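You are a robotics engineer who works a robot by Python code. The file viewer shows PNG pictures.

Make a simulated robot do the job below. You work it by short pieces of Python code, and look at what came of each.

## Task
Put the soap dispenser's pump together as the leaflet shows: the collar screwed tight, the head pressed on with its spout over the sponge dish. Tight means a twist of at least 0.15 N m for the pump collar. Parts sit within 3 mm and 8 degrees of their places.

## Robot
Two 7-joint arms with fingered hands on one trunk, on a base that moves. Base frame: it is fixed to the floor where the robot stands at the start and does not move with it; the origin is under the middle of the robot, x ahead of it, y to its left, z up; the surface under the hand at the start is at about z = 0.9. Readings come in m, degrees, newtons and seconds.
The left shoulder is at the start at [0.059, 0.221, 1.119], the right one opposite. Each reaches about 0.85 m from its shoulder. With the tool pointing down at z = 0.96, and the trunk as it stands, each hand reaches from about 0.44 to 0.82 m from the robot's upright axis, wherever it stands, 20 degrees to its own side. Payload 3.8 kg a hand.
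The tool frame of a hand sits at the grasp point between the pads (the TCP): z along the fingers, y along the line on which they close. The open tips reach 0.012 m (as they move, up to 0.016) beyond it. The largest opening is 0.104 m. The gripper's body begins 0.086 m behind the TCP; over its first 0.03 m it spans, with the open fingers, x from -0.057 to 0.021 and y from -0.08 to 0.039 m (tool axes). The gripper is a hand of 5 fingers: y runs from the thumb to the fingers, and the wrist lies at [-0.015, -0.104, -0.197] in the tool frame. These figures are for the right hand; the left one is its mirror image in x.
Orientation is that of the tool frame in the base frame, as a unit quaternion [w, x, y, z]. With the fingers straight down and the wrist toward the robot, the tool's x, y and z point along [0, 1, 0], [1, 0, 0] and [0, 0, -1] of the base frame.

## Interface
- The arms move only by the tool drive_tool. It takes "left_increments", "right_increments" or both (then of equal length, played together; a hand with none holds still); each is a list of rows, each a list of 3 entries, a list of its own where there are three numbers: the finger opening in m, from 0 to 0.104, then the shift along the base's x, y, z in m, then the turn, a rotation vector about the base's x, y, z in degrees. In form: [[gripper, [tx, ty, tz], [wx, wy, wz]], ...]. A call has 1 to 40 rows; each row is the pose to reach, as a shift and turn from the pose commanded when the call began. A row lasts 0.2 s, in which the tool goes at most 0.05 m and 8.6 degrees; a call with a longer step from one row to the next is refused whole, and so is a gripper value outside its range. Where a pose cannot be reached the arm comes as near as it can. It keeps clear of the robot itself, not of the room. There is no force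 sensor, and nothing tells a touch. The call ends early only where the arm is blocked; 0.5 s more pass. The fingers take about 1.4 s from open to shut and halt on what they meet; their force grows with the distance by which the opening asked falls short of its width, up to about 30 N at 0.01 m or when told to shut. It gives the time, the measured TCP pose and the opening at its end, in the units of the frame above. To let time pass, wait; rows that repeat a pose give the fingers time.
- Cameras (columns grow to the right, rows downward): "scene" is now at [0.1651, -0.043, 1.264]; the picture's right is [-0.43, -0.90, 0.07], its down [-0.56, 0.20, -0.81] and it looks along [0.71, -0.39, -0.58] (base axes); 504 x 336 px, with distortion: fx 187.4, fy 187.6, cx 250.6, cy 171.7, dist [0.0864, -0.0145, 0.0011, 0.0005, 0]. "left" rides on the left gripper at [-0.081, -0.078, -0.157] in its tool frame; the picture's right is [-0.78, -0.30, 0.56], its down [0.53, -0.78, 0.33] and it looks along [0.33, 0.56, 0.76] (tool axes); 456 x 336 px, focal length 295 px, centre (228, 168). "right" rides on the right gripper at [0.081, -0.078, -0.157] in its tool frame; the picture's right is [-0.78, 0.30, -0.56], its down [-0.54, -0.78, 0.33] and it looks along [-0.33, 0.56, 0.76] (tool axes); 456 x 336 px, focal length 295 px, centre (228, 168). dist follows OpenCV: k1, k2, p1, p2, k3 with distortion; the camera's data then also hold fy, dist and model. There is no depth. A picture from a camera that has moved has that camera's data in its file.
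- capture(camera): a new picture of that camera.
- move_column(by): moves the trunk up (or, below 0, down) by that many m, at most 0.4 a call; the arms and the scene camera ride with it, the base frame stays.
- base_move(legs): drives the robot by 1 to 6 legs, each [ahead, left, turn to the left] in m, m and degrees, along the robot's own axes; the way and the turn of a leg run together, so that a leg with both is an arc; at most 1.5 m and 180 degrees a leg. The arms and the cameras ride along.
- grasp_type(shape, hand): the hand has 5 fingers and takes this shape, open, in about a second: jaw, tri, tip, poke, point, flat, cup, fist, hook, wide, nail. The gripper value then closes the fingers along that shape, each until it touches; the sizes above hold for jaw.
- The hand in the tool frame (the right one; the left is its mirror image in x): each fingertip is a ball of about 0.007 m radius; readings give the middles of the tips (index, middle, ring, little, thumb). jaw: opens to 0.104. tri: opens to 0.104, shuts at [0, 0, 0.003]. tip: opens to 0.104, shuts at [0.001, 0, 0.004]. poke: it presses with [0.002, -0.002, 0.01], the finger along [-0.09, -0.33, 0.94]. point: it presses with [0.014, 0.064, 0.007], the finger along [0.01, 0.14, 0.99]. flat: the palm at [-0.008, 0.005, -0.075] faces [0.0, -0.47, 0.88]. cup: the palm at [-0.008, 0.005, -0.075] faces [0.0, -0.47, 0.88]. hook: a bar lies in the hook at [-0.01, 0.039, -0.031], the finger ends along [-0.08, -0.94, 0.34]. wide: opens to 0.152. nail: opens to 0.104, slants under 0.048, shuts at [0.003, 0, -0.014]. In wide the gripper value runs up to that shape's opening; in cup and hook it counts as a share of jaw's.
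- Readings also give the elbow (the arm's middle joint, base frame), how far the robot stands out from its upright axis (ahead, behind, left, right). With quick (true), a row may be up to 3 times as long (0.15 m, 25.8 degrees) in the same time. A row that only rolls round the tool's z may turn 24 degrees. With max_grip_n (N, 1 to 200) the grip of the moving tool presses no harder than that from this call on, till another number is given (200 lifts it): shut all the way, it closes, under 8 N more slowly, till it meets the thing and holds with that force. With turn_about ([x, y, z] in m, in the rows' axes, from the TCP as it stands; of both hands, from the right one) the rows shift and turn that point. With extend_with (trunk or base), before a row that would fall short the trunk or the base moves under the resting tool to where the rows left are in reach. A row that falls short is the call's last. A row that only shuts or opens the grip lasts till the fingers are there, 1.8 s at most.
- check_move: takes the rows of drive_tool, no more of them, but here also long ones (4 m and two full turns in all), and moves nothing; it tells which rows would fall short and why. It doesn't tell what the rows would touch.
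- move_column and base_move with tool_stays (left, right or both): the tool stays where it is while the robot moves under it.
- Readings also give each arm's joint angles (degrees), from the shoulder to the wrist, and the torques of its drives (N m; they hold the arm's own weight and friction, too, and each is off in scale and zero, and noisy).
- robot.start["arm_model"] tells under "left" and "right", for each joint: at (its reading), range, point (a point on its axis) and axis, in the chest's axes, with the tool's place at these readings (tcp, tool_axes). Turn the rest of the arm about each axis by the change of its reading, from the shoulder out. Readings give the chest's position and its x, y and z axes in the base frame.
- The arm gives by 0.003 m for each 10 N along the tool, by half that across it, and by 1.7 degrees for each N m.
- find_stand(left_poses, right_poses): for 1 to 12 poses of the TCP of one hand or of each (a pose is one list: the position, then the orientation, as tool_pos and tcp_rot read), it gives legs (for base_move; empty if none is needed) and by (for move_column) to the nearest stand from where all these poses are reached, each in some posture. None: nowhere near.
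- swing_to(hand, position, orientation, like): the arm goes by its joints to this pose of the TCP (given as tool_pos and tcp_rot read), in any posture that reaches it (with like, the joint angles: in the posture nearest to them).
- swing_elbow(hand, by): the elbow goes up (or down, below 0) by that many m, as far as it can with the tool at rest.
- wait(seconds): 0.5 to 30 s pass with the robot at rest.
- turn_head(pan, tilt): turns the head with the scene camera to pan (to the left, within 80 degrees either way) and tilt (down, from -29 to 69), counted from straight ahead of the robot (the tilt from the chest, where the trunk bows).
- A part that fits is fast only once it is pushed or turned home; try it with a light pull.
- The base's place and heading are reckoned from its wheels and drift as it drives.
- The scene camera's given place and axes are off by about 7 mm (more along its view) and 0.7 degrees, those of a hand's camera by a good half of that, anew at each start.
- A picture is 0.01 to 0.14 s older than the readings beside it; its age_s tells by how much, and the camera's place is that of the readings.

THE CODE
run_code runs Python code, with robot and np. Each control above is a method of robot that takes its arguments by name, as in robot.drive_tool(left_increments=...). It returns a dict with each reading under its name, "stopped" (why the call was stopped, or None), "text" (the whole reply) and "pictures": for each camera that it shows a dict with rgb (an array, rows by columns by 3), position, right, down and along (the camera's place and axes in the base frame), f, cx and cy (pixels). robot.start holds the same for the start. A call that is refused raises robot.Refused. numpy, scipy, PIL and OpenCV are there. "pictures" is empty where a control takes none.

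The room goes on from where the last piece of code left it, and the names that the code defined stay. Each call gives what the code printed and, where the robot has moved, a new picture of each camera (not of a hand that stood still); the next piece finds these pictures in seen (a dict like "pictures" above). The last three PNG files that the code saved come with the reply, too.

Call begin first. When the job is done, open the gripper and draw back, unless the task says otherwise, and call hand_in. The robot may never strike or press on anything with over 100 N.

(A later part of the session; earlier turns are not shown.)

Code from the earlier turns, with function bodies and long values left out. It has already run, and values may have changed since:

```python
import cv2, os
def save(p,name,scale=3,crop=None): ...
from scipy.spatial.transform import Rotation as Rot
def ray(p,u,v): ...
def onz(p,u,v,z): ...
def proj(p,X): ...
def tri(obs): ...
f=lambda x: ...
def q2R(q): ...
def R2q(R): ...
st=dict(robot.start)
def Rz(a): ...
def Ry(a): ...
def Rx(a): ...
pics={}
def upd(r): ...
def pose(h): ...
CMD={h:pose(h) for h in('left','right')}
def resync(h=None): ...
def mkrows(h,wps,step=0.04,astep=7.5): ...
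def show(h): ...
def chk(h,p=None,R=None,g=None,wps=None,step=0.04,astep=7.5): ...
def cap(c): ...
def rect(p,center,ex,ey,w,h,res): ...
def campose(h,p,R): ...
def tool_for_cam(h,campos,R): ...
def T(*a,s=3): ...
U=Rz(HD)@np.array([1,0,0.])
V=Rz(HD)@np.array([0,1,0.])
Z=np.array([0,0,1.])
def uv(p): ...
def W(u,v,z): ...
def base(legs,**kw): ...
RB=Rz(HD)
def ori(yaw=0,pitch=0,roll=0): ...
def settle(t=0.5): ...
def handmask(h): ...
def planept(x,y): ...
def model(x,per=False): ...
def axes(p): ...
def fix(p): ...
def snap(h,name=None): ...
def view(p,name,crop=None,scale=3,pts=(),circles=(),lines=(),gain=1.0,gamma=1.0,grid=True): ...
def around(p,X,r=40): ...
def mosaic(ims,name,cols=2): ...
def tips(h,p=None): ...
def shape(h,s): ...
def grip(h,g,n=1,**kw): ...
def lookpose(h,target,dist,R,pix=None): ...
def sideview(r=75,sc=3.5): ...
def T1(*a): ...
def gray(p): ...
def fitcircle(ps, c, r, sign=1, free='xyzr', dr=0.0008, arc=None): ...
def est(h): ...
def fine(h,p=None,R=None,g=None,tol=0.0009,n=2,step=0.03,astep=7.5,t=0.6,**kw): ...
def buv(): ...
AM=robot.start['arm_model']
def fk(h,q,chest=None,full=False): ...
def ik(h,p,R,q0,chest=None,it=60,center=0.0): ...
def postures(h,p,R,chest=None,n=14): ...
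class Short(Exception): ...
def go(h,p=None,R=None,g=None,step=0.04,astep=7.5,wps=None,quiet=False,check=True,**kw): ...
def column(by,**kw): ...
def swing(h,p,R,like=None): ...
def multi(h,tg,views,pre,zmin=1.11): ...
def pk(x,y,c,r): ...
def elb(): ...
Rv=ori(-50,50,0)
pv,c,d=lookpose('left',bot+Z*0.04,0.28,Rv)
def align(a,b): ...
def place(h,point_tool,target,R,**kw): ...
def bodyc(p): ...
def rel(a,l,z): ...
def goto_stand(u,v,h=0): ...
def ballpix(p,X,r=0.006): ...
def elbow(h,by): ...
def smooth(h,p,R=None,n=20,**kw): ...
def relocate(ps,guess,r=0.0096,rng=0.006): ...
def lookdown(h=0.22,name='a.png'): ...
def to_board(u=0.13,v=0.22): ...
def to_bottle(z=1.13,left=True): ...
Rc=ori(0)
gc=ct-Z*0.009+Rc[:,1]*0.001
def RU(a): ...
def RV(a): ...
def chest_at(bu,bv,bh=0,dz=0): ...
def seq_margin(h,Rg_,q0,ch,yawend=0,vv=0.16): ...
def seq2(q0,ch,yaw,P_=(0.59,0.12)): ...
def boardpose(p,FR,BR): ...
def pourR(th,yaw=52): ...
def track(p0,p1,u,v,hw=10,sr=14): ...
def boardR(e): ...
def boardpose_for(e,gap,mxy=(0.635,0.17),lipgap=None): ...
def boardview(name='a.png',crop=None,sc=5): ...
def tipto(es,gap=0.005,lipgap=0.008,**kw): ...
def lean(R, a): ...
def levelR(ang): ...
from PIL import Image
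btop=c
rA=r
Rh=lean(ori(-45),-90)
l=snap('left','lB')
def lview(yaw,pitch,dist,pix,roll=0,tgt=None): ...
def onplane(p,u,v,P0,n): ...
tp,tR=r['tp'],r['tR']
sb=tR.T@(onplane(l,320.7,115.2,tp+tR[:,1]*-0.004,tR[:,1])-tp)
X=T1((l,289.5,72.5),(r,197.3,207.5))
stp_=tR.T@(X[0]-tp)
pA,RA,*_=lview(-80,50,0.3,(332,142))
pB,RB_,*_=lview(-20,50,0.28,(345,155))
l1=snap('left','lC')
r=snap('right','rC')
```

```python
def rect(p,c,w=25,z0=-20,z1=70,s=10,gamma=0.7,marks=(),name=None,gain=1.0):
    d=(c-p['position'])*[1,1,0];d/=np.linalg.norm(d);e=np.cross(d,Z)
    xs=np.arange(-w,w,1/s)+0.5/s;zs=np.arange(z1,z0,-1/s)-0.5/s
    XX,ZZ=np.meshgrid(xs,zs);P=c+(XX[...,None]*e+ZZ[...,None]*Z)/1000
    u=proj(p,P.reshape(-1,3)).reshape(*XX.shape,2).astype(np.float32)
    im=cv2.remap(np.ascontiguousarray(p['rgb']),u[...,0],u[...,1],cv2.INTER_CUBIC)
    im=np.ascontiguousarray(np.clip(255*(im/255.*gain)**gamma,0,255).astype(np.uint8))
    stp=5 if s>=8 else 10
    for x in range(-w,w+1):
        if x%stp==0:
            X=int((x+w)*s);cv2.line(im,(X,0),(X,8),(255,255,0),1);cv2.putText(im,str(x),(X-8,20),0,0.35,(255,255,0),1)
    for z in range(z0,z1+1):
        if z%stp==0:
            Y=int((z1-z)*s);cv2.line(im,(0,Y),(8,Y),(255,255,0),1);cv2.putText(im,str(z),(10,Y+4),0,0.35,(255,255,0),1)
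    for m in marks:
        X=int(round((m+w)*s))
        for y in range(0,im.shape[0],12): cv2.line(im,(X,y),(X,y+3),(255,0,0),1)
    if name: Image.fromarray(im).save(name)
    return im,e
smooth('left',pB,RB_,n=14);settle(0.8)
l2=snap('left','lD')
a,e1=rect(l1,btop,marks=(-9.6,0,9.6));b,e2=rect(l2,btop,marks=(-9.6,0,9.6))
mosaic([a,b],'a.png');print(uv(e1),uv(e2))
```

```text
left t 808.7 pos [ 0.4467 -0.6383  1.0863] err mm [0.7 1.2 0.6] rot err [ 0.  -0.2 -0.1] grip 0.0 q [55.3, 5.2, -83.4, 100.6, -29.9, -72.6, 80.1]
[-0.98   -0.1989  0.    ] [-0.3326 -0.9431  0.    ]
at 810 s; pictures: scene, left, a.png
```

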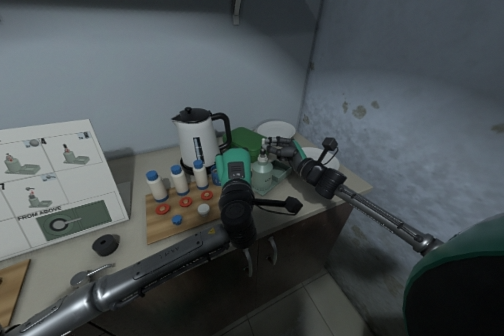

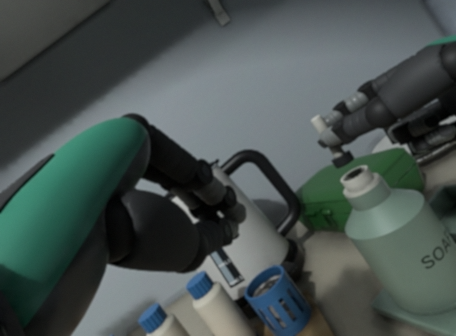

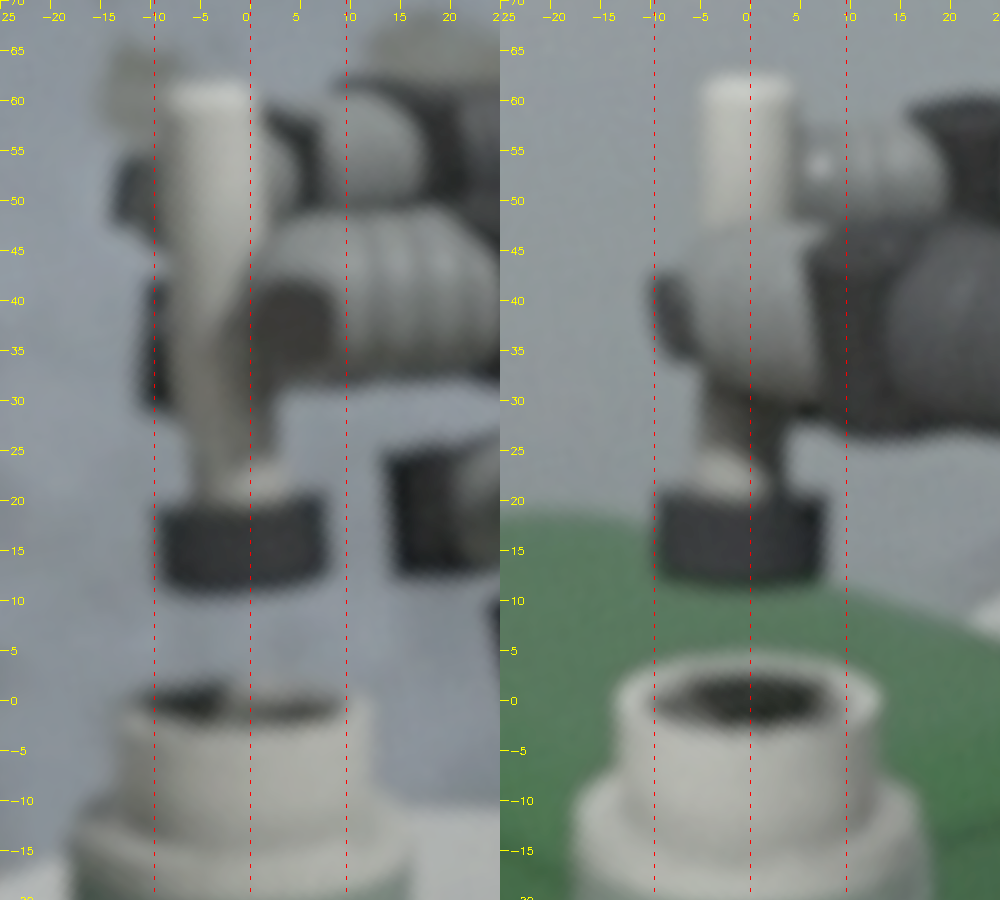

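```python
E=np.array([e1[:2],e2[:2]])
t=np.r_[np.linalg.solve(E,[-0.069,0.011]),1];t/=np.linalg.norm(t)
o=np.r_[np.linalg.solve(E,[0.05,-0.8])/1000,0.0123]
r=snap('right');tp,tR=r['tp'],r['tR']
sb=tR.T@(btop+o-tp);ax=tR.T@t;print(sb,ax)
Rh2=Rot.align_vectors([Z],[t])[0].as_matrix()@tR
place('right',sb,btop+Z*0.004,Rh2,step=0.004,astep=2)
l2=snap('left','lE')
smooth('left',pA,RA,n=14);settle(0.8)
l1=snap('left','lF')
a,e1=rect(l1,btop,marks=(-9.6,0,9.6));b,e2=rect(l2,btop,marks=(-9.6,0,9.6))
mosaic([a,b],'a.png')
```

```text
[-0.0291 -0.0052  0.0049] [0.9963 0.0817 0.0271]
right t 813.4 at [ 0.6897 -0.5837  1.0724] err [ 0.2 -0.6  0.2] [0.1 0.2 0.1] grip 0.0054 q [-8.2, 40.0, 2.1, 105.2, -15.3, 1.8, 142.5]
left t 816.6 pos [ 0.5707 -0.6519  1.0757] err mm [0.9 3.3 1.6] rot err [-0.3  0.2  0.2] grip 0.0 q [70.7, 5.9, -75.9, 43.3, -18.6, 42.3, 81.9]
at 817 s; pictures: scene, right, left, a.png
```

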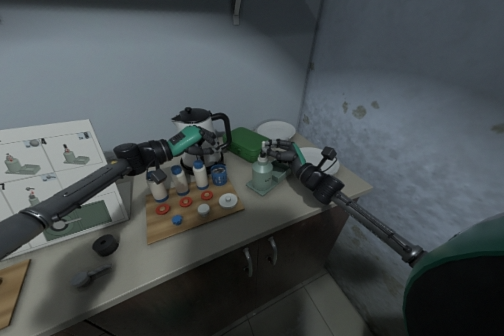

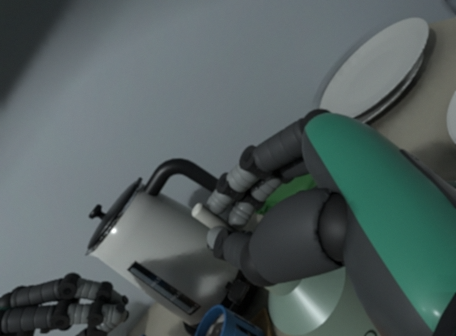

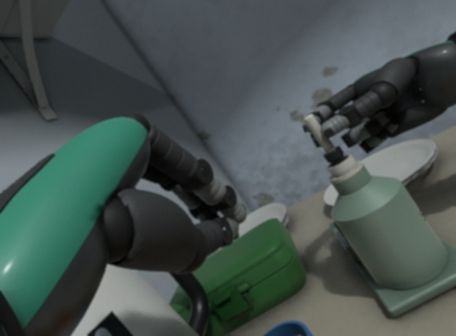

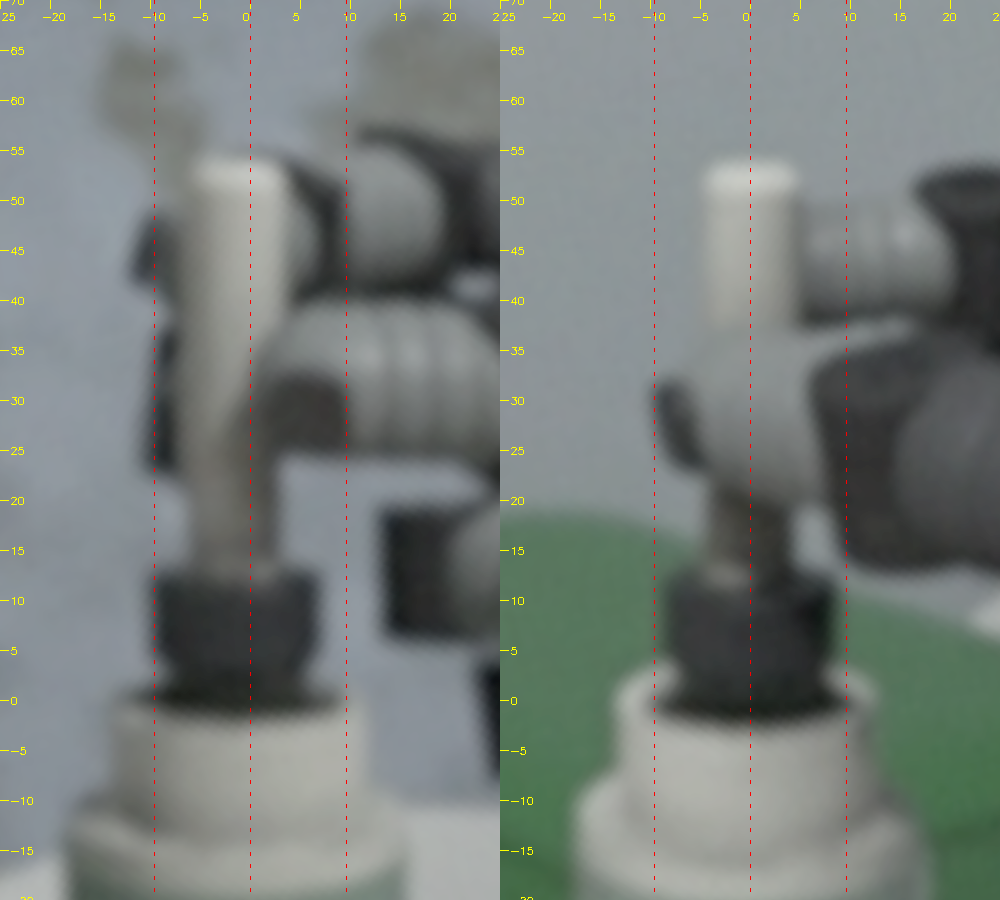

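```python
def rel_go(h,d,step=0.002,**kw):
    return go(h,CMD[h][0]+np.array(d),CMD[h][1],step=step,quiet=True,**kw)
rel_go('right',-Z*0.007+e1*0.0003,step=0.0015);settle(0.6)
r=snap('right');print(uv(r['tp']+r['tR']@sb-btop)*1000,st['right_joint angles'])
l1=snap('left','lG')
a,e1=rect(l1,btop,marks=(-9.6,0,9.6),name='a.png')
```

```text
[-0.9812 -0.4915 -2.629 ] [-8.4, 38.9, 2.2, 104.4, -15.7, 2.7, 141.8]
at 819 s; pictures: scene, right, a.png
```

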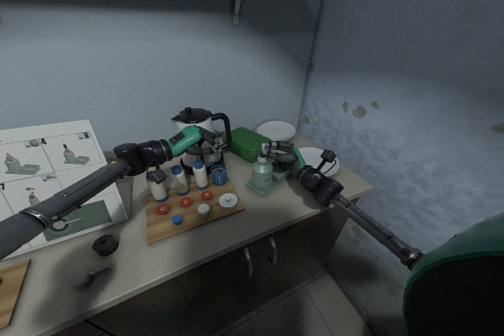

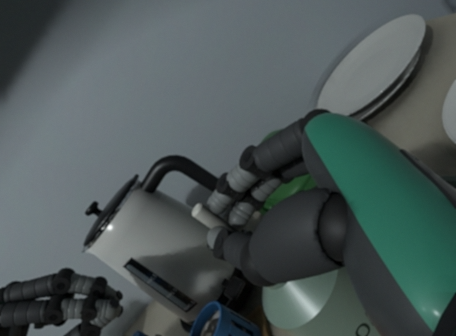

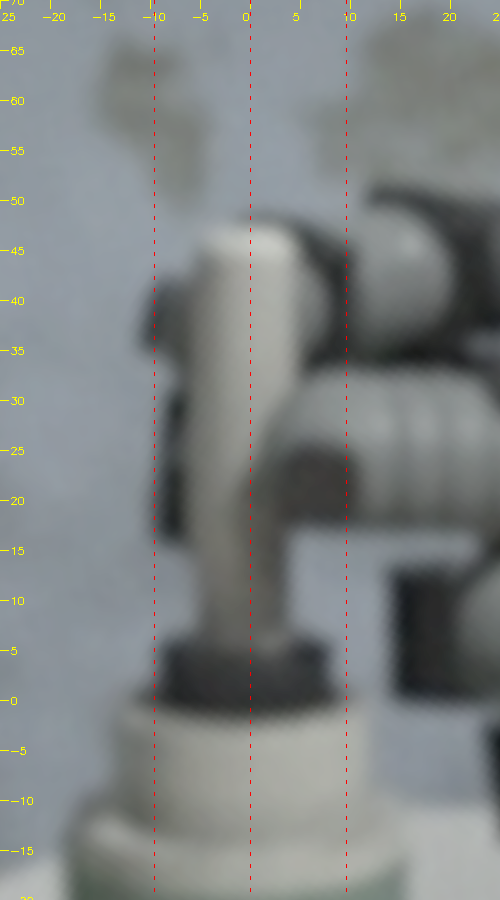

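```python
ims=[]
for k in range(2):
    rel_go('right',-Z*0.0045-e1*0.0003,step=0.0015);settle(0.6)
    r=snap('right');print(uv(r['tp']+r['tR']@sb-btop)*1000,st['right_grip_width'])
    l1=snap('left')
    ims.append(rect(l1,btop,marks=(-9.6,0,9.6))[0])
mosaic(ims,'a.png')
```

```text
[-1.1296  0.4214 -7.5906] 0.0044
[ -1.5611   0.1353 -11.582 ] 0.0044
at 823 s; pictures: scene, right, a.png
```

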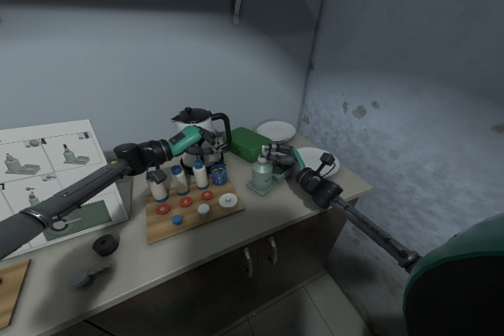

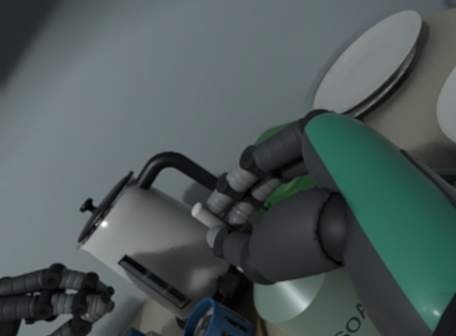

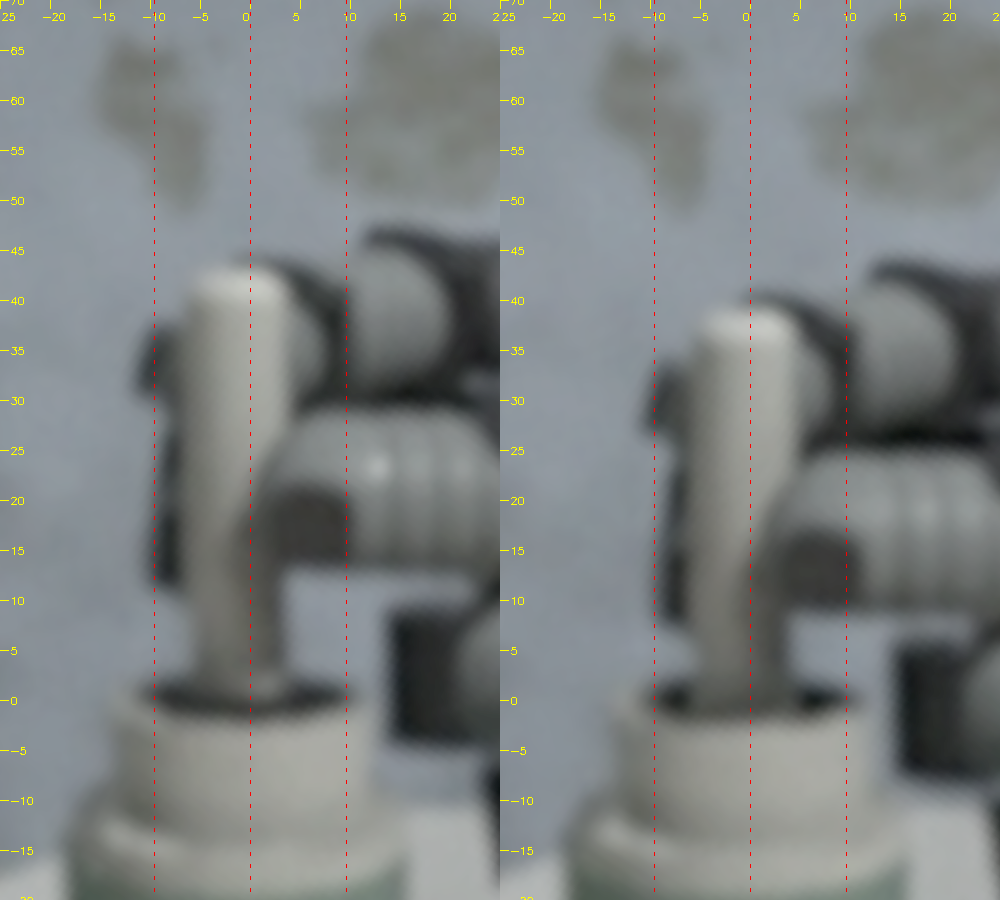

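```python
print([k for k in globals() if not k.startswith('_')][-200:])
import glob,os
fs=sorted(glob.glob('*'),key=os.path.getmtime);print(len(fs),fs[-60:])
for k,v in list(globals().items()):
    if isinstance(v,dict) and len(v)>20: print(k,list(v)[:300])
```

```text
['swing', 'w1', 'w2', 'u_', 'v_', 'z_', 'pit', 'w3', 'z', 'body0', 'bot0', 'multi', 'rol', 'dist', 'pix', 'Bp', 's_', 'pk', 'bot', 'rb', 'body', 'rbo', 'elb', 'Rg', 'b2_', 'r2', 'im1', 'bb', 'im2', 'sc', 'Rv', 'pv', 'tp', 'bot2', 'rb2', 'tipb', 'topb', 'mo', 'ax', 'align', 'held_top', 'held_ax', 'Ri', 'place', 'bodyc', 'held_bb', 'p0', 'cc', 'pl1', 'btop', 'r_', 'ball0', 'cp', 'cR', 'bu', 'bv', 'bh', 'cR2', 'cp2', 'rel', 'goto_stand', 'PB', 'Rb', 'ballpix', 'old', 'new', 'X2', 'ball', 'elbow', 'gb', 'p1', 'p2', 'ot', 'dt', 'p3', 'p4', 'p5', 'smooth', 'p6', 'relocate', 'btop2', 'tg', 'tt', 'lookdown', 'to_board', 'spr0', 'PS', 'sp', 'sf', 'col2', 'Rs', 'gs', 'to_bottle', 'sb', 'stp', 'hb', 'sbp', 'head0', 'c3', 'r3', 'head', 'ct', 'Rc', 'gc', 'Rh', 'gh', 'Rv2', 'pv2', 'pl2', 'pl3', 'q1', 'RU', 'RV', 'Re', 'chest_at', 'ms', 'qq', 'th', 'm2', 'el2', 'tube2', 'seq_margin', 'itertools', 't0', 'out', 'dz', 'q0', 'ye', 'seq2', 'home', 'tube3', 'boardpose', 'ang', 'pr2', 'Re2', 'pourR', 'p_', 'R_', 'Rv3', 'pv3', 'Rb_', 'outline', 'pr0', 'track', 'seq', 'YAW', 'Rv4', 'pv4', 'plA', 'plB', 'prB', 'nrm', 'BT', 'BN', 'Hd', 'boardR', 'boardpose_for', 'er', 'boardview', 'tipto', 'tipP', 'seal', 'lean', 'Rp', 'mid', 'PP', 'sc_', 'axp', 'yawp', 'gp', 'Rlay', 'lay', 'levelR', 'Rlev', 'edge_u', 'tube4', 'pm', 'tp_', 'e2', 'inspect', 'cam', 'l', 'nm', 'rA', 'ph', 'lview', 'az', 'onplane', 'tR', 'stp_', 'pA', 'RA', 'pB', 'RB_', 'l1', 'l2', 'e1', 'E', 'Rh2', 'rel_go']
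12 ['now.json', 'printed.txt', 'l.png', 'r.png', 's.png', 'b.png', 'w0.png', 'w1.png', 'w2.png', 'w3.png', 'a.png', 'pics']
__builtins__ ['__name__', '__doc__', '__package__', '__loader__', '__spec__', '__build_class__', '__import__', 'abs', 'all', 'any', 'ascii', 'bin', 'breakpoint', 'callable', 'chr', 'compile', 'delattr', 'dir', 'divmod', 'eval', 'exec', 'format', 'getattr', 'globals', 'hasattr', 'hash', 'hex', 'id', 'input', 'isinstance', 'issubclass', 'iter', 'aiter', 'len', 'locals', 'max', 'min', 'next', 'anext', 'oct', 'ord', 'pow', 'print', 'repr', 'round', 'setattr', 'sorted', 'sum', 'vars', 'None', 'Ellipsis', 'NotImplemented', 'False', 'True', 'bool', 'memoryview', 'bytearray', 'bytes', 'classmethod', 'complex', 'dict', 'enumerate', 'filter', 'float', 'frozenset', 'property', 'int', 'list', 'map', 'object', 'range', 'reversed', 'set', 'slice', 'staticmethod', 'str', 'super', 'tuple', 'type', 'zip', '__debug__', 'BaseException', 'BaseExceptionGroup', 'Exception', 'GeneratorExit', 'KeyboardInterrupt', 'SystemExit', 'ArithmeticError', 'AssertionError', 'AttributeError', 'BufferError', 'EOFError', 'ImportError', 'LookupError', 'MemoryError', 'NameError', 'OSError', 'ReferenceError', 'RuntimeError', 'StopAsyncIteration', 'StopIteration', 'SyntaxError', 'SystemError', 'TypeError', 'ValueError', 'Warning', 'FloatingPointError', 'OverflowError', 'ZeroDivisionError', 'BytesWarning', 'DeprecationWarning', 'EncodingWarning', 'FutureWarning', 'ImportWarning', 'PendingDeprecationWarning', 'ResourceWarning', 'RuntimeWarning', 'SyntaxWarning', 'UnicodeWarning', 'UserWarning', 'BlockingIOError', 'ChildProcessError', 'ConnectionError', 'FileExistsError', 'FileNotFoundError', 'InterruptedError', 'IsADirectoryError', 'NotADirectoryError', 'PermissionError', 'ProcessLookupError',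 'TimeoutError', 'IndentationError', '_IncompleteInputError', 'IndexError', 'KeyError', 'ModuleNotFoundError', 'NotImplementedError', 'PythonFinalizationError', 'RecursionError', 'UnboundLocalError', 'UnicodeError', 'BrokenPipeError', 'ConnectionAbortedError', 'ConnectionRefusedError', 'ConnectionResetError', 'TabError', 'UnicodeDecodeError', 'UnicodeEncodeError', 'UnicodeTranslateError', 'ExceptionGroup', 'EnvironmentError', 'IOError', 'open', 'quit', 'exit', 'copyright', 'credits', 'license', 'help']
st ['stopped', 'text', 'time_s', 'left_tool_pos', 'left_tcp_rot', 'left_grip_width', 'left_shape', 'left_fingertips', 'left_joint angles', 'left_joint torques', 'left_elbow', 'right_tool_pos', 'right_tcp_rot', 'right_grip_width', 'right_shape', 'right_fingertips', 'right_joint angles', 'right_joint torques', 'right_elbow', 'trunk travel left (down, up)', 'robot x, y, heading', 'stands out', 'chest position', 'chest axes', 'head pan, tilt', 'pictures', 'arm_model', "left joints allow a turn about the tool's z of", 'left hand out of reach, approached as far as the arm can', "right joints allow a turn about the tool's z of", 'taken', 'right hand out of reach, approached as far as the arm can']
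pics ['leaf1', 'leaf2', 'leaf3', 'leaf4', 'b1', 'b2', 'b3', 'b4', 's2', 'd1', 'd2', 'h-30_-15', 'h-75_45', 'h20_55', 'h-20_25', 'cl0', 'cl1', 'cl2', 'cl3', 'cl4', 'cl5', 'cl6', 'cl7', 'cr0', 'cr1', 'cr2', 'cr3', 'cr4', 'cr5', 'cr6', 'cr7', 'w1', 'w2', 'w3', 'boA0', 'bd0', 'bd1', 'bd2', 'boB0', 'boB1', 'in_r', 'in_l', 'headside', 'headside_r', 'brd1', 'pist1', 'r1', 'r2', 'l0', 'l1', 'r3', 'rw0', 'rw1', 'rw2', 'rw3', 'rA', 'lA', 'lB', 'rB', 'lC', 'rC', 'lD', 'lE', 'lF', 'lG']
at 823 s; pictures: none, as the robot has not moved
```

```python
for k in ('spr0','sp','sf','gs','stp','hb','sbp','held_top','held_bb','tipb','topb','body','body0','ball','gb'):
    v=globals()[k]; print(k, v if np.size(v)<10 else type(v))
view(rA,'a.png',around(rA,btop,20),20,gamma=0.5)
p=pics['leaf2'];view(p,'b.png',scale=2)
```

```text
spr0 [ 0.6679 -0.0862  0.94  ]
sp [ 0.6653 -0.0901  0.941 ]
sf [ 0.6646 -0.0896  0.907 ]
gs [ 0.6647 -0.0895  0.9362]
stp [ 0.4804 -0.7566  1.1186]
hb [-0.0011 -0.0027  0.0269]
sbp [ 0.4756 -0.7631  1.0406]
held_top [ 0.0018 -0.0018 -0.0026]
held_bb [ 0.01   -0.0057  0.051 ]
tipb [ 0.4816 -0.7533  1.0475]
topb [ 0.4847 -0.7656  1.0813]
body [ 0.4806 -0.9784  1.0223]
body0 [ 0.4718 -0.9737  1.045 ]
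ball [0.6415 0.0471 0.9256]
gb [0.641  0.048  0.9296]
at 823 s; pictures: a.png, b.png
```

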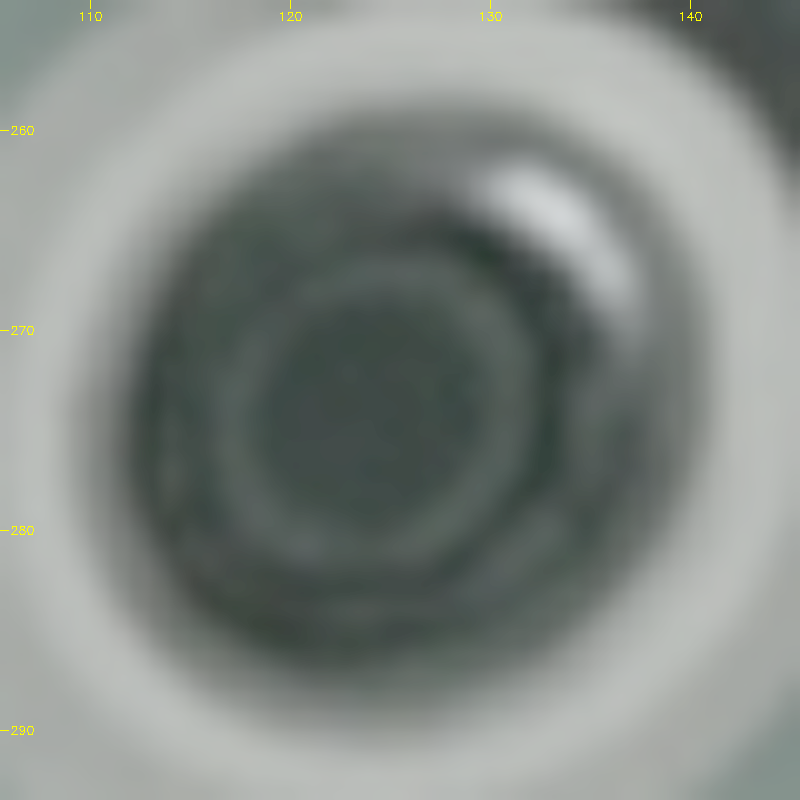

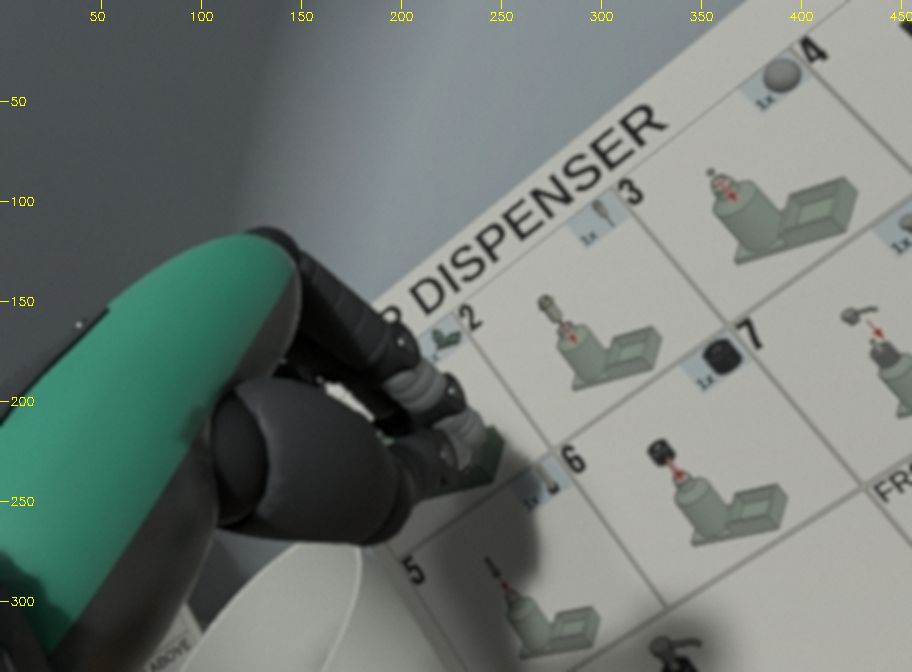

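```python
ims=[]
for f in (3,2,1):
    grip('right',0.0,2,max_grip_n=f);settle(0.5)
l1=snap('left');ims.append(rect(l1,btop,marks=(-9.6,0,9.6))[0])
Image.fromarray(ims[0]).save('a.png')
```

```text
right grip 0.0049 [[0.009, 0.0098, 0.0049], [-0.0087, 0.0071, 0.0046], [-0.0254, -0.0052, -0.0638], [-0.0368, -0.0062, -0.0685], [0.0016, -0.0117, 0.0024]] None
right grip 0.0042 [[0.0094, 0.0091, 0.0041], [-0.0078, 0.0089, 0.0037], [-0.0251, -0.0059, -0.06], [-0.0362, -0.0091, -0.0661], [0.0007, -0.0119, 0.0029]] None
right grip 0.0034 [[0.0094, 0.0091, 0.0041], [-0.0075, 0.0082, 0.0036], [-0.0251, -0.0065, -0.0574], [-0.0368, -0.0082, -0.0639], [0.0007, -0.0119, 0.0029]] None
at 827 s; pictures: scene, a.png
```

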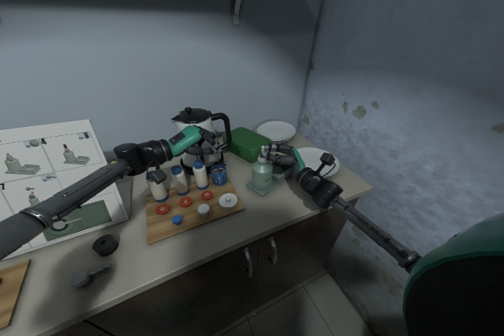

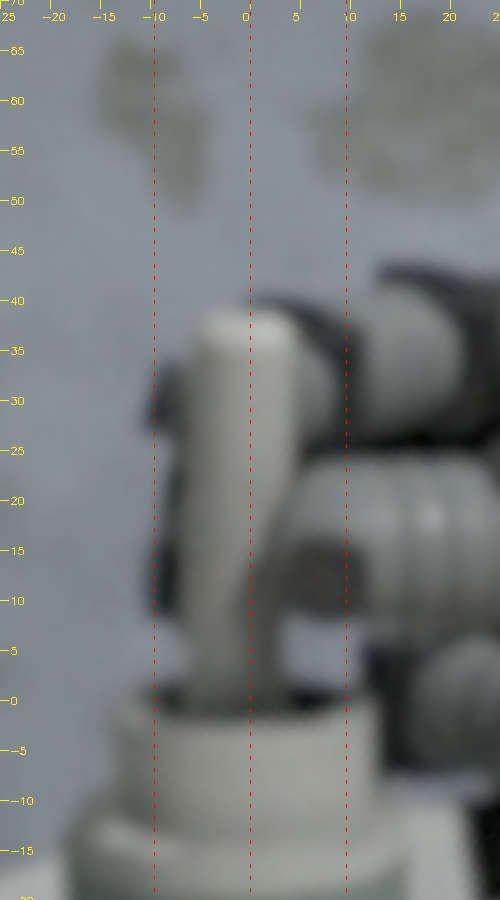

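```python
grip('right',0.022,2);settle(0.8)
l1=snap('left','lH');rect(l1,btop,marks=(-9.6,0,9.6),name='a.png');r=snap('right')
```

```text
right grip 0.0197 [[0.0092, 0.0178, 0.0039], [-0.0088, 0.0192, 0.0038], [-0.0245, -0.0068, -0.0554], [-0.0362, -0.0099, -0.0622], [0.0, -0.0186, 0.0033]] None
at 829 s; pictures: scene, right, a.png
```

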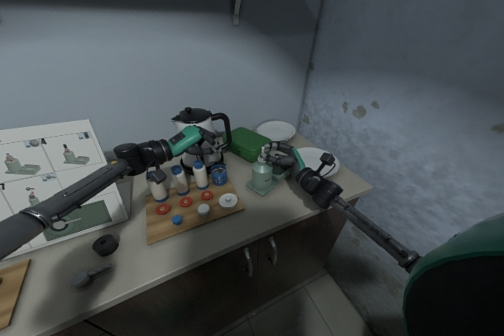

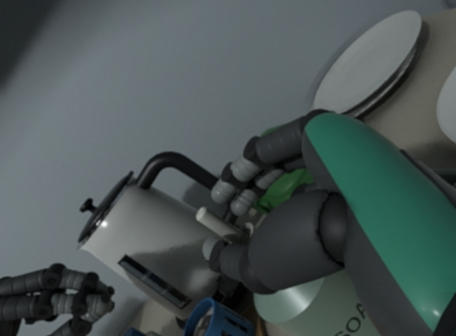

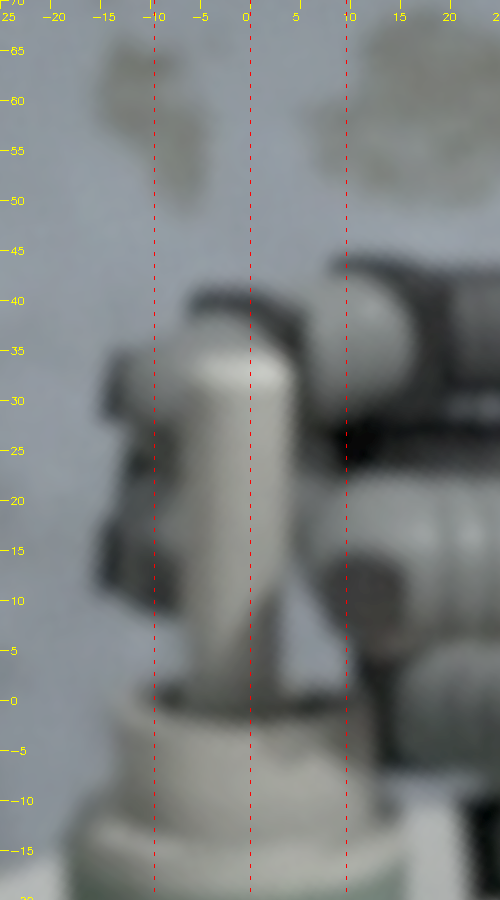

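```python
pr,Rr=CMD['right']
go('right',pr-Rr[:,2]*0.025+Z*0.004,Rr,step=0.005,quiet=True)
go('right',pr-Rr[:,2]*0.035+Z*0.07,Rr,step=0.015,quiet=True)
grip('right',0.03,1,max_grip_n=200);elb()
settle(0.5)
l1=snap('left','lI')
smooth('left',pB,RB_,n=14);settle(0.8)
l2=snap('left','lJ')
a,e1=rect(l1,btop,w=30,z0=-45,z1=45,marks=(-9.6,0,9.6));b,e2=rect(l2,btop,w=30,z0=-45,z1=45,marks=(-9.6,0,9.6))
mosaic([a,b],'a.png')
```

```text
right grip 0.0261 [[0.0085, 0.0225, 0.0037], [-0.0096, 0.0219, 0.0042], [-0.0245, -0.0068, -0.0554], [-0.0362, -0.0099, -0.0622], [0.0006, -0.0236, 0.0028]] None
right elbow [ 0.127  -0.7045  1.0901] shelf dist 0.154
left t 836.9 pos [ 0.4456 -0.6384  1.0871] err mm [-0.4  1.1  1.4] rot err [-0.2  0.  -0.1] grip 0.0 q [57.0, 5.5, -85.1, 100.8, -29.0, -73.5, 81.9]
at 838 s; pictures: scene, right, left, a.png
```

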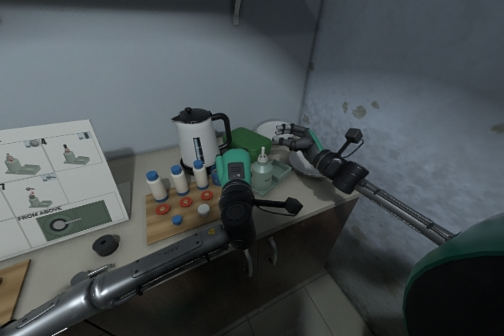

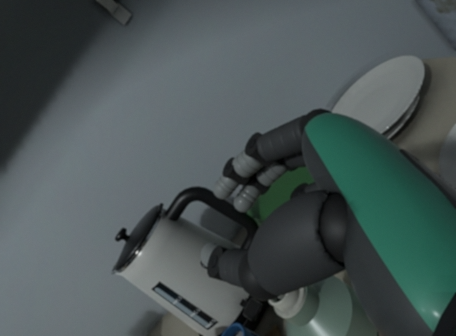

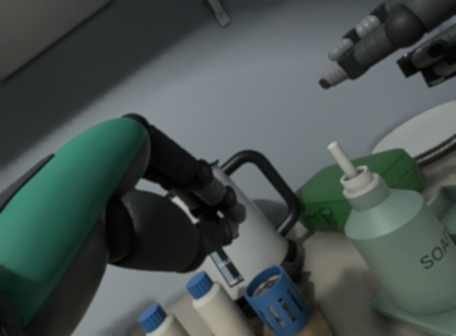

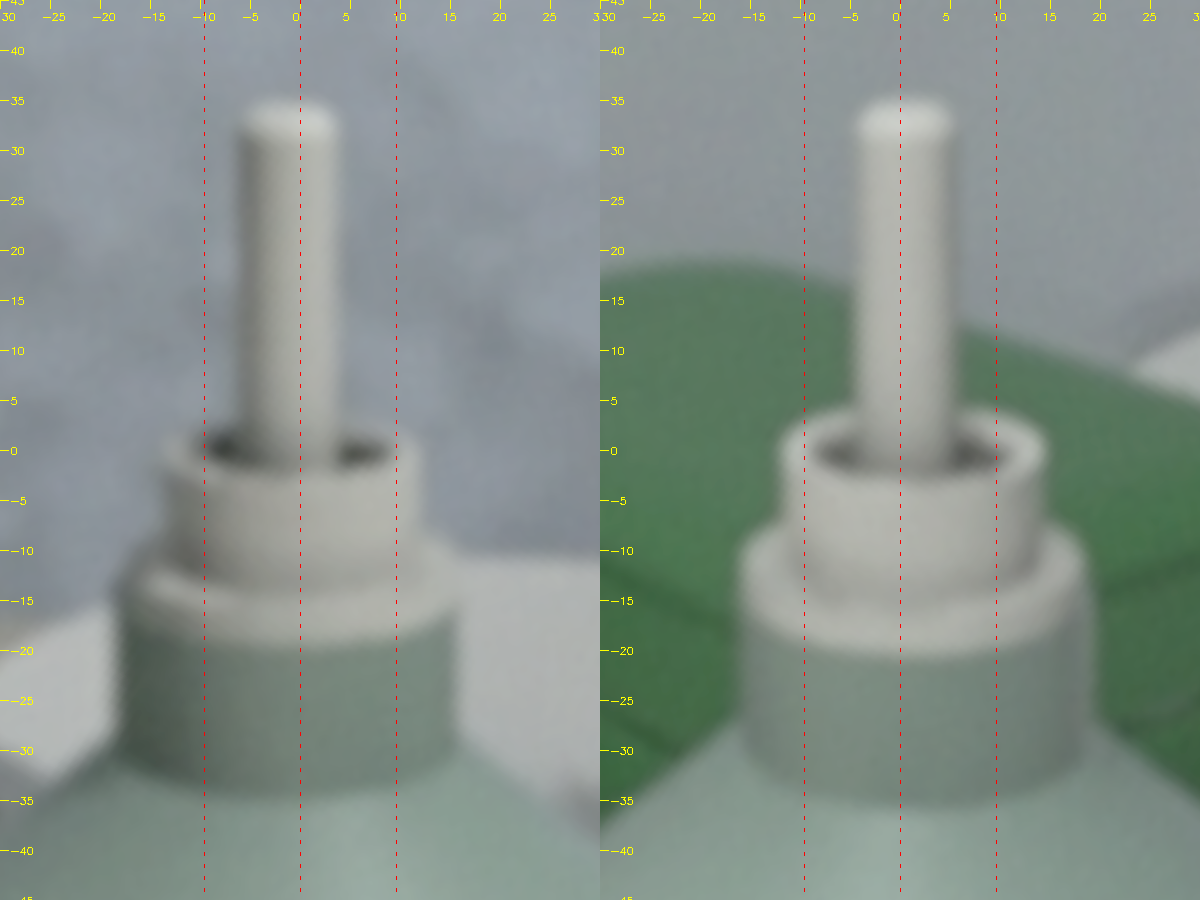

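```python
smooth('left',pv+V*0.04,Rv,n=10,quiet=True)
p_=btop+Z*0.11-V*0.02-U*0.03
smooth('right',p_,lean(ori(-30),-45),n=12); elb()
smooth('right',p_,ori(-20),n=12); elb()
print(uv(pose('right')[0]))
```

```text
right t 843.0 pos [ 0.4383 -0.7737  1.1493] err mm [-1.   1.8  0.3] rot err [-0.2  0.3  0.2] grip 0.0261 q [-64.2, 88.8, 67.1, 115.4, 76.5, -36.7, 75.1]
right elbow [ 0.1801 -0.7736  1.2732] shelf dist 0.13
right t 845.8 pos [ 0.4384 -0.7738  1.1485] err mm [-0.9  1.7 -0.5] rot err [-0.1  0.5  0.1] grip 0.0258 q [-42.8, 114.8, 49.6, 108.4, 75.0, -66.9, 62.2]
right elbow [ 0.2705 -0.7392  1.358 ] shelf dist 0.225
[ 0.6602 -0.5959  1.1485]
at 846 s; pictures: scene, right, left
```

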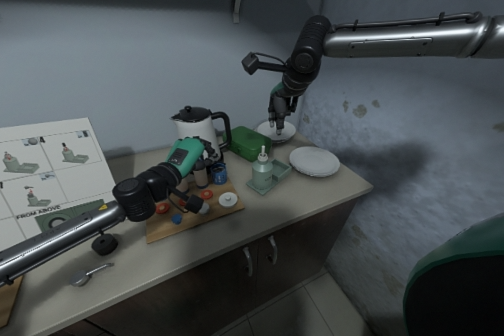

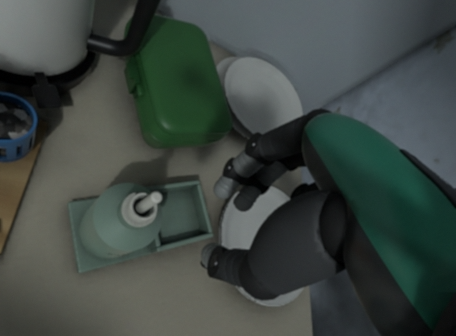

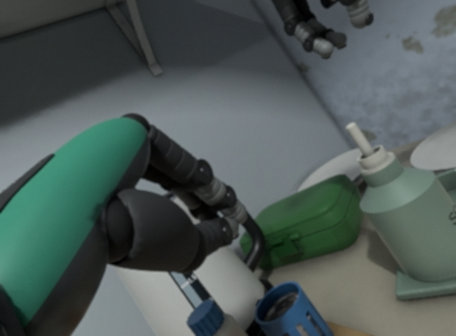

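```python
rD=snap('right','rD')
view(rD,'a.png',(55,160,235,290),6,gamma=0.7)
print(AM['right']['range'])
to_board(0.11,0.10)
elb();print(st['right_joint angles'],st['left_joint angles'])
```

```text
[[-66.0, 170.0], [-23.0, 147.0], [-147.0, 147.0], [2.0, 144.0], [-164.0, 164.0], [-115.0, 115.0], [-172.0, 172.0]]
base [0.1399, 0.0636, -20.1] [0.568, 0.391, 0.564, 0.534]
[  0.1127   0.1045 -20.1   ]
right elbow [ 0.2597 -0.3586  1.3763] shelf dist 0.525
[-47.9, 121.5, 53.6, 113.5, 74.2, -63.4, 66.4] [98.3, 75.9, -93.6, 134.9, 36.6, -35.1, 61.2]
at 854 s; pictures: scene, right, left, a.png
```

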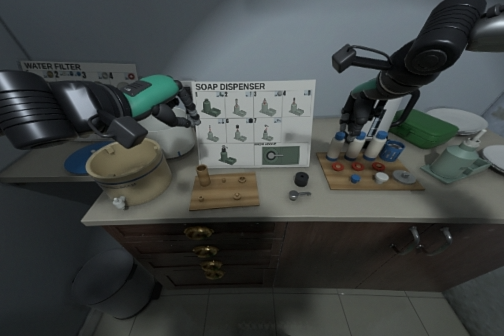

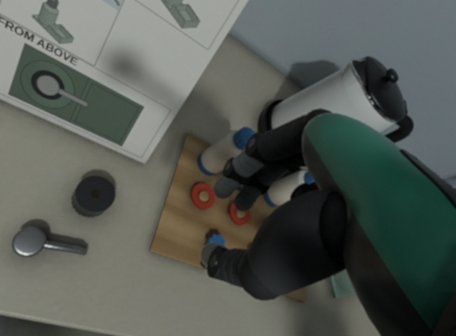

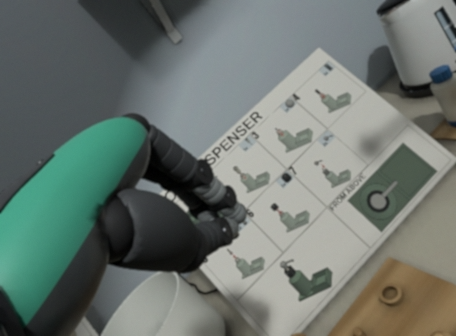

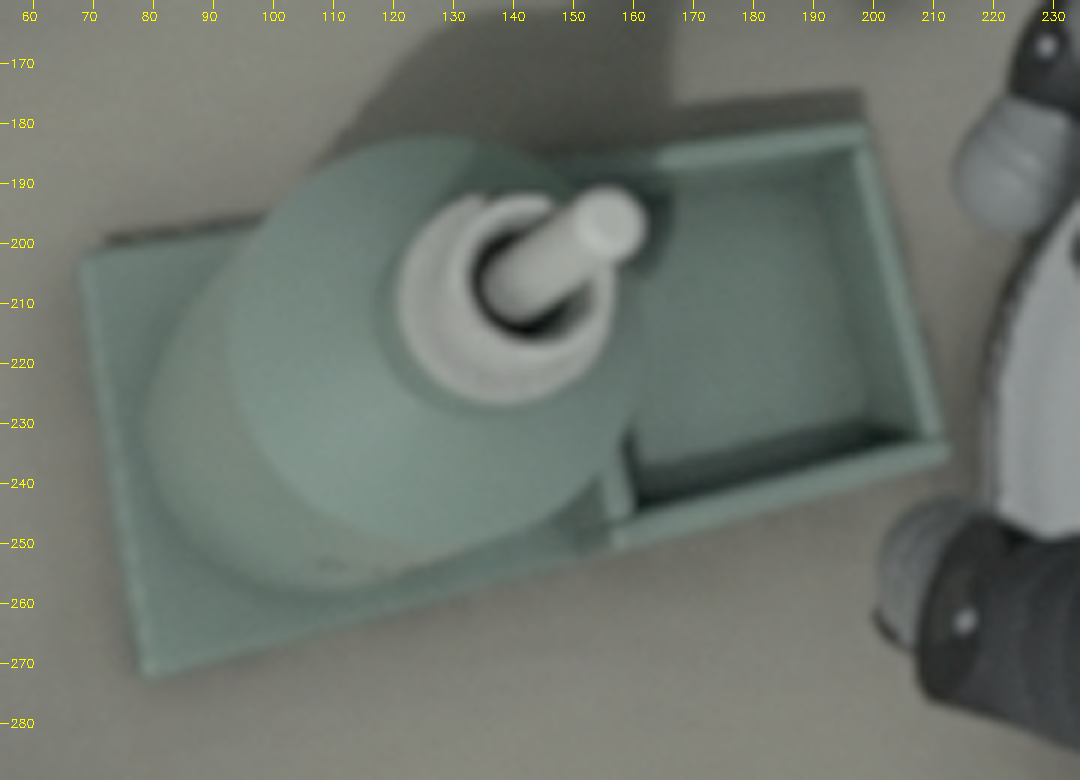

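```python
def ang_(a,b): d=uv(b)-uv(a);return round(float(np.degrees(np.arctan2(d[1],d[0]))),1),round(float(np.hypot(*d[:2])),4)
A=[onz(rD,*x,0.93) for x in ((156.5,250.5),(213,235.5),(199,180.3),(164,185))]
B=[onz(rD,*x,0.908) for x in ((68,202),(78.5,272.5),(150,252.5))]
print([uv(a) for a in A],[uv(b) for b in B],uv(btop))
print(ang_(A[0],A[1]),ang_(A[3],A[2]),ang_(A[1],A[2]),ang_(B[1],B[0]),ang_(B[1],B[2]))
r=snap('right','rE')
colp=onz(r,96,191,0.932);print('collar',uv(colp))
ps=W(0.6,-0.12,1.13)
for o in postures('right',ps,ori(-10))[:5]: print(np.round(o[0]),round(o[1],2),uv(o[2]))
print(uv(pose('right')[0]))
```

```text
[array([ 0.6692, -0.6359,  0.93  ]), array([ 0.6988, -0.7198,  0.93  ]), array([ 0.7794, -0.6911,  0.93  ]), array([ 0.7593, -0.6361,  0.93  ])] [array([ 0.7186, -0.5248,  0.908 ]), array([ 0.6388, -0.5531,  0.908 ]), array([ 0.669 , -0.6354,  0.908 ])] [ 0.6916 -0.5772  1.039 ]
(-70.6, 0.089) (-69.9, 0.0586) (19.6, 0.0855) (19.5, 0.0847) (-69.9, 0.0877)
collar [ 0.6745 -0.0912  0.932 ]
[ 94.  61. -84. 117.  61. -81.  66.] 26.68 [ 0.283  -0.3656  1.2866]
[ 74.  58. -61. 117.  55. -89.  61.] 26.3 [ 0.2894 -0.358   1.2373]
[  73.   58.  -61.  117. -126.   89. -120.] 26.05 [ 0.2895 -0.3576  1.2356]
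[-38. 131.  40. 117.  77. -56.  76.] 16.29 [ 0.2648 -0.3325  1.4222]
[ -35.  133.   37.  117. -102.   53. -104.] 14.07 [ 0.2631 -0.3253  1.4339]
[ 0.614  -0.1511  1.1402]
at 854 s; pictures: none, as the robot has not moved
```

```python
DISH=-70.3
qa=np.array(st['right_joint angles']);qb=postures('right',ps,ori(-10))[1][0]
for t in np.linspace(0,1,6):
    o=fk('right',qa+(qb-qa)*t)
    print(round(t,1),[uv(x) if np.shape(x)==(3,) else (np.round(RB.T@x[:,2],2) if np.shape(x)==(3,3) else None) for x in o])
```

```text
0.0 [array([ 0.6135, -0.152 ,  1.1414]), array([-0., -0., -1.])]
0.2 [array([ 0.5869, -0.2927,  1.1629]), array([ 0.03, -0.05, -1.  ])]
0.4 [array([ 0.5539, -0.3472,  1.1402]), array([ 0.02,  0.03, -1.  ])]
0.6 [array([ 0.5559, -0.3132,  1.1057]), array([ 0.  ,  0.14, -0.99])]
0.8 [array([ 0.5818, -0.2214,  1.1008]), array([-0.03,  0.15, -0.99])]
1.0 [array([ 0.6 , -0.12,  1.13]), array([-0.,  0., -1.])]
at 854 s; pictures: none, as the robot has not moved
```

```python
swing('right',ps,ori(-10),like=qb)
print(Rc is not None, np.round(RB.T@Rc,2), uv(gc))
Rc=ori(0)
go('right',colp+Z*0.075,Rc,g=0.062,quiet=True)
r=fine('right',colp+Z*0.035,Rc,n=1)
view(r,'a.png',(150,150,310,320),5,gamma=0.55,circles=[(colp,0.022),(colp,0.005)],pts=list(tips('right')))
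```

```text
swing err [ 0.0001 -0.0005  0.0005]
right t 858.9 pos [ 0.5315 -0.3038  1.1305] err mm [0. 0. 0.] rot err [0. 0. 0.] grip 0.0258 q [71.5, 57.4, -58.5, 117.3, 53.9, -89.6, 59.7]
True [[ 0.  1.  0.]
 [ 1.  0.  0.]
 [ 0.  0. -1.]] [0.6796 0.1702 0.929 ]
right t 862.6 at [ 0.6746 -0.0921  0.9674] err [ 0.1 -0.9  0.4] [ 0.  -0.1 -0.1] grip 0.0632 q [60.6, 45.7, -68.1, 95.7, 41.1, -64.8, 50.2]
at 863 s; pictures: scene, right, a.png
```

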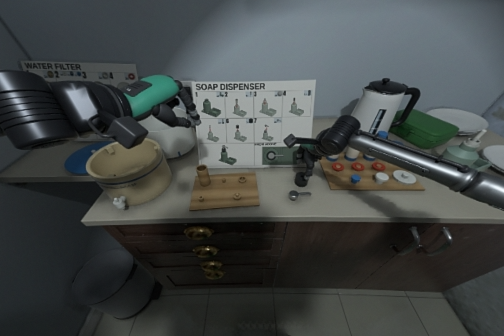

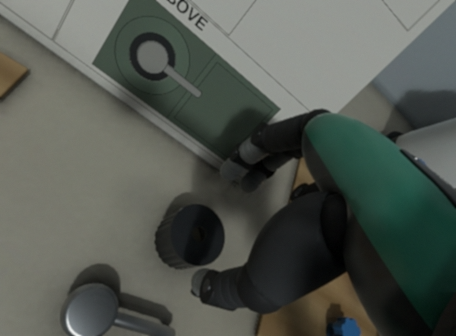

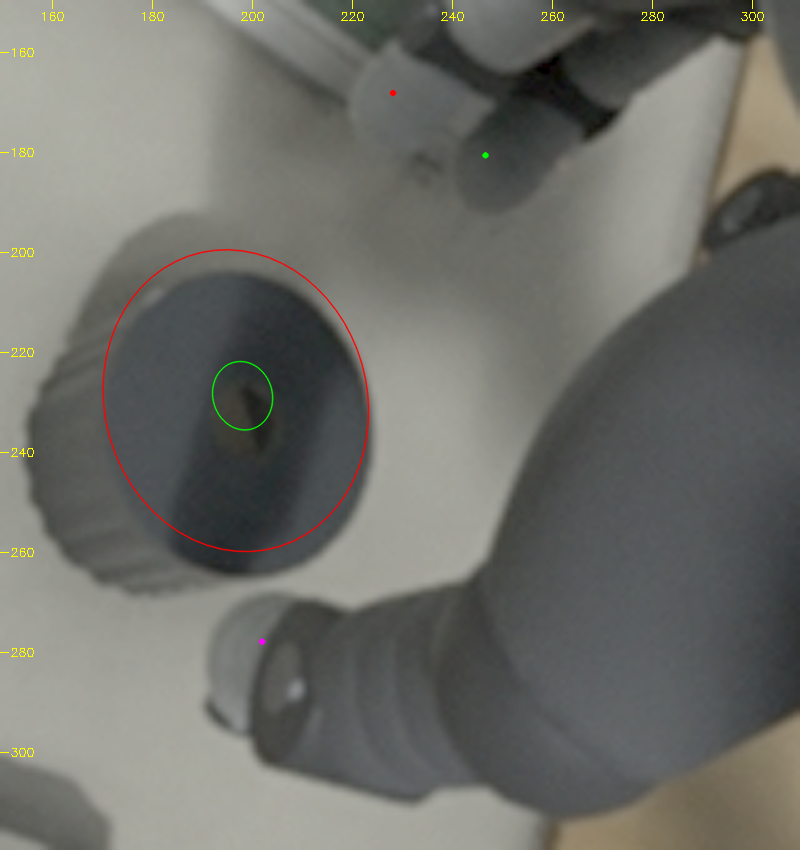

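```python
colp=onz(r,198.0,232.5,0.932);print(uv(colp))
fine('right',colp+Z*0.018,Rc,n=1)
r=fine('right',colp-Z*0.009,Rc,n=1,step=0.008)
a=view(r,None,(160,150,300,310),4,gamma=0.55,circles=[(colp,0.022),(colp,0.0055)],pts=list(tips('right')))
grip('right',0.0,1,max_grip_n=8);settle(0.8)
r=snap('right');print(st['right_grip_width'],st['right_fingertips'])
b=view(r,None,(160,150,300,310),4,gamma=0.55,circles=[(colp,0.022),(colp,0.0055)],pts=list(tips('right')))
mosaic([a,b],'a.png')
```

```text
[ 0.6718 -0.0922  0.932 ]
right t 863.9 at [ 0.6718 -0.092   0.9503] err [0.  0.2 0.3] [ 0.  -0.2 -0. ] grip 0.0632 q [58.8, 45.9, -68.5, 95.5, 39.5, -63.1, 51.1]
right t 866.7 at [ 0.6722 -0.0929  0.9218] err [ 0.4 -0.6 -1.2] [ 0.  -0.2 -0. ] grip 0.0632 q [56.5, 44.6, -69.3, 92.8, 37.1, -60.1, 51.6]
right grip 0.0361 [[0.009, 0.0238, 0.0052], [-0.0097, 0.0239, 0.0036], [-0.0252, -0.0069, -0.0596], [-0.036, -0.0089, -0.064], [0.0001, -0.03, 0.0035]] None
0.0376 [[0.0096, 0.0242, 0.0045], [-0.0097, 0.0239, 0.0036], [-0.0253, -0.0051, -0.0649], [-0.0361, -0.0057, -0.07], [0.0001, -0.03, 0.0035]]
at 869 s; pictures: scene, right, a.png
```

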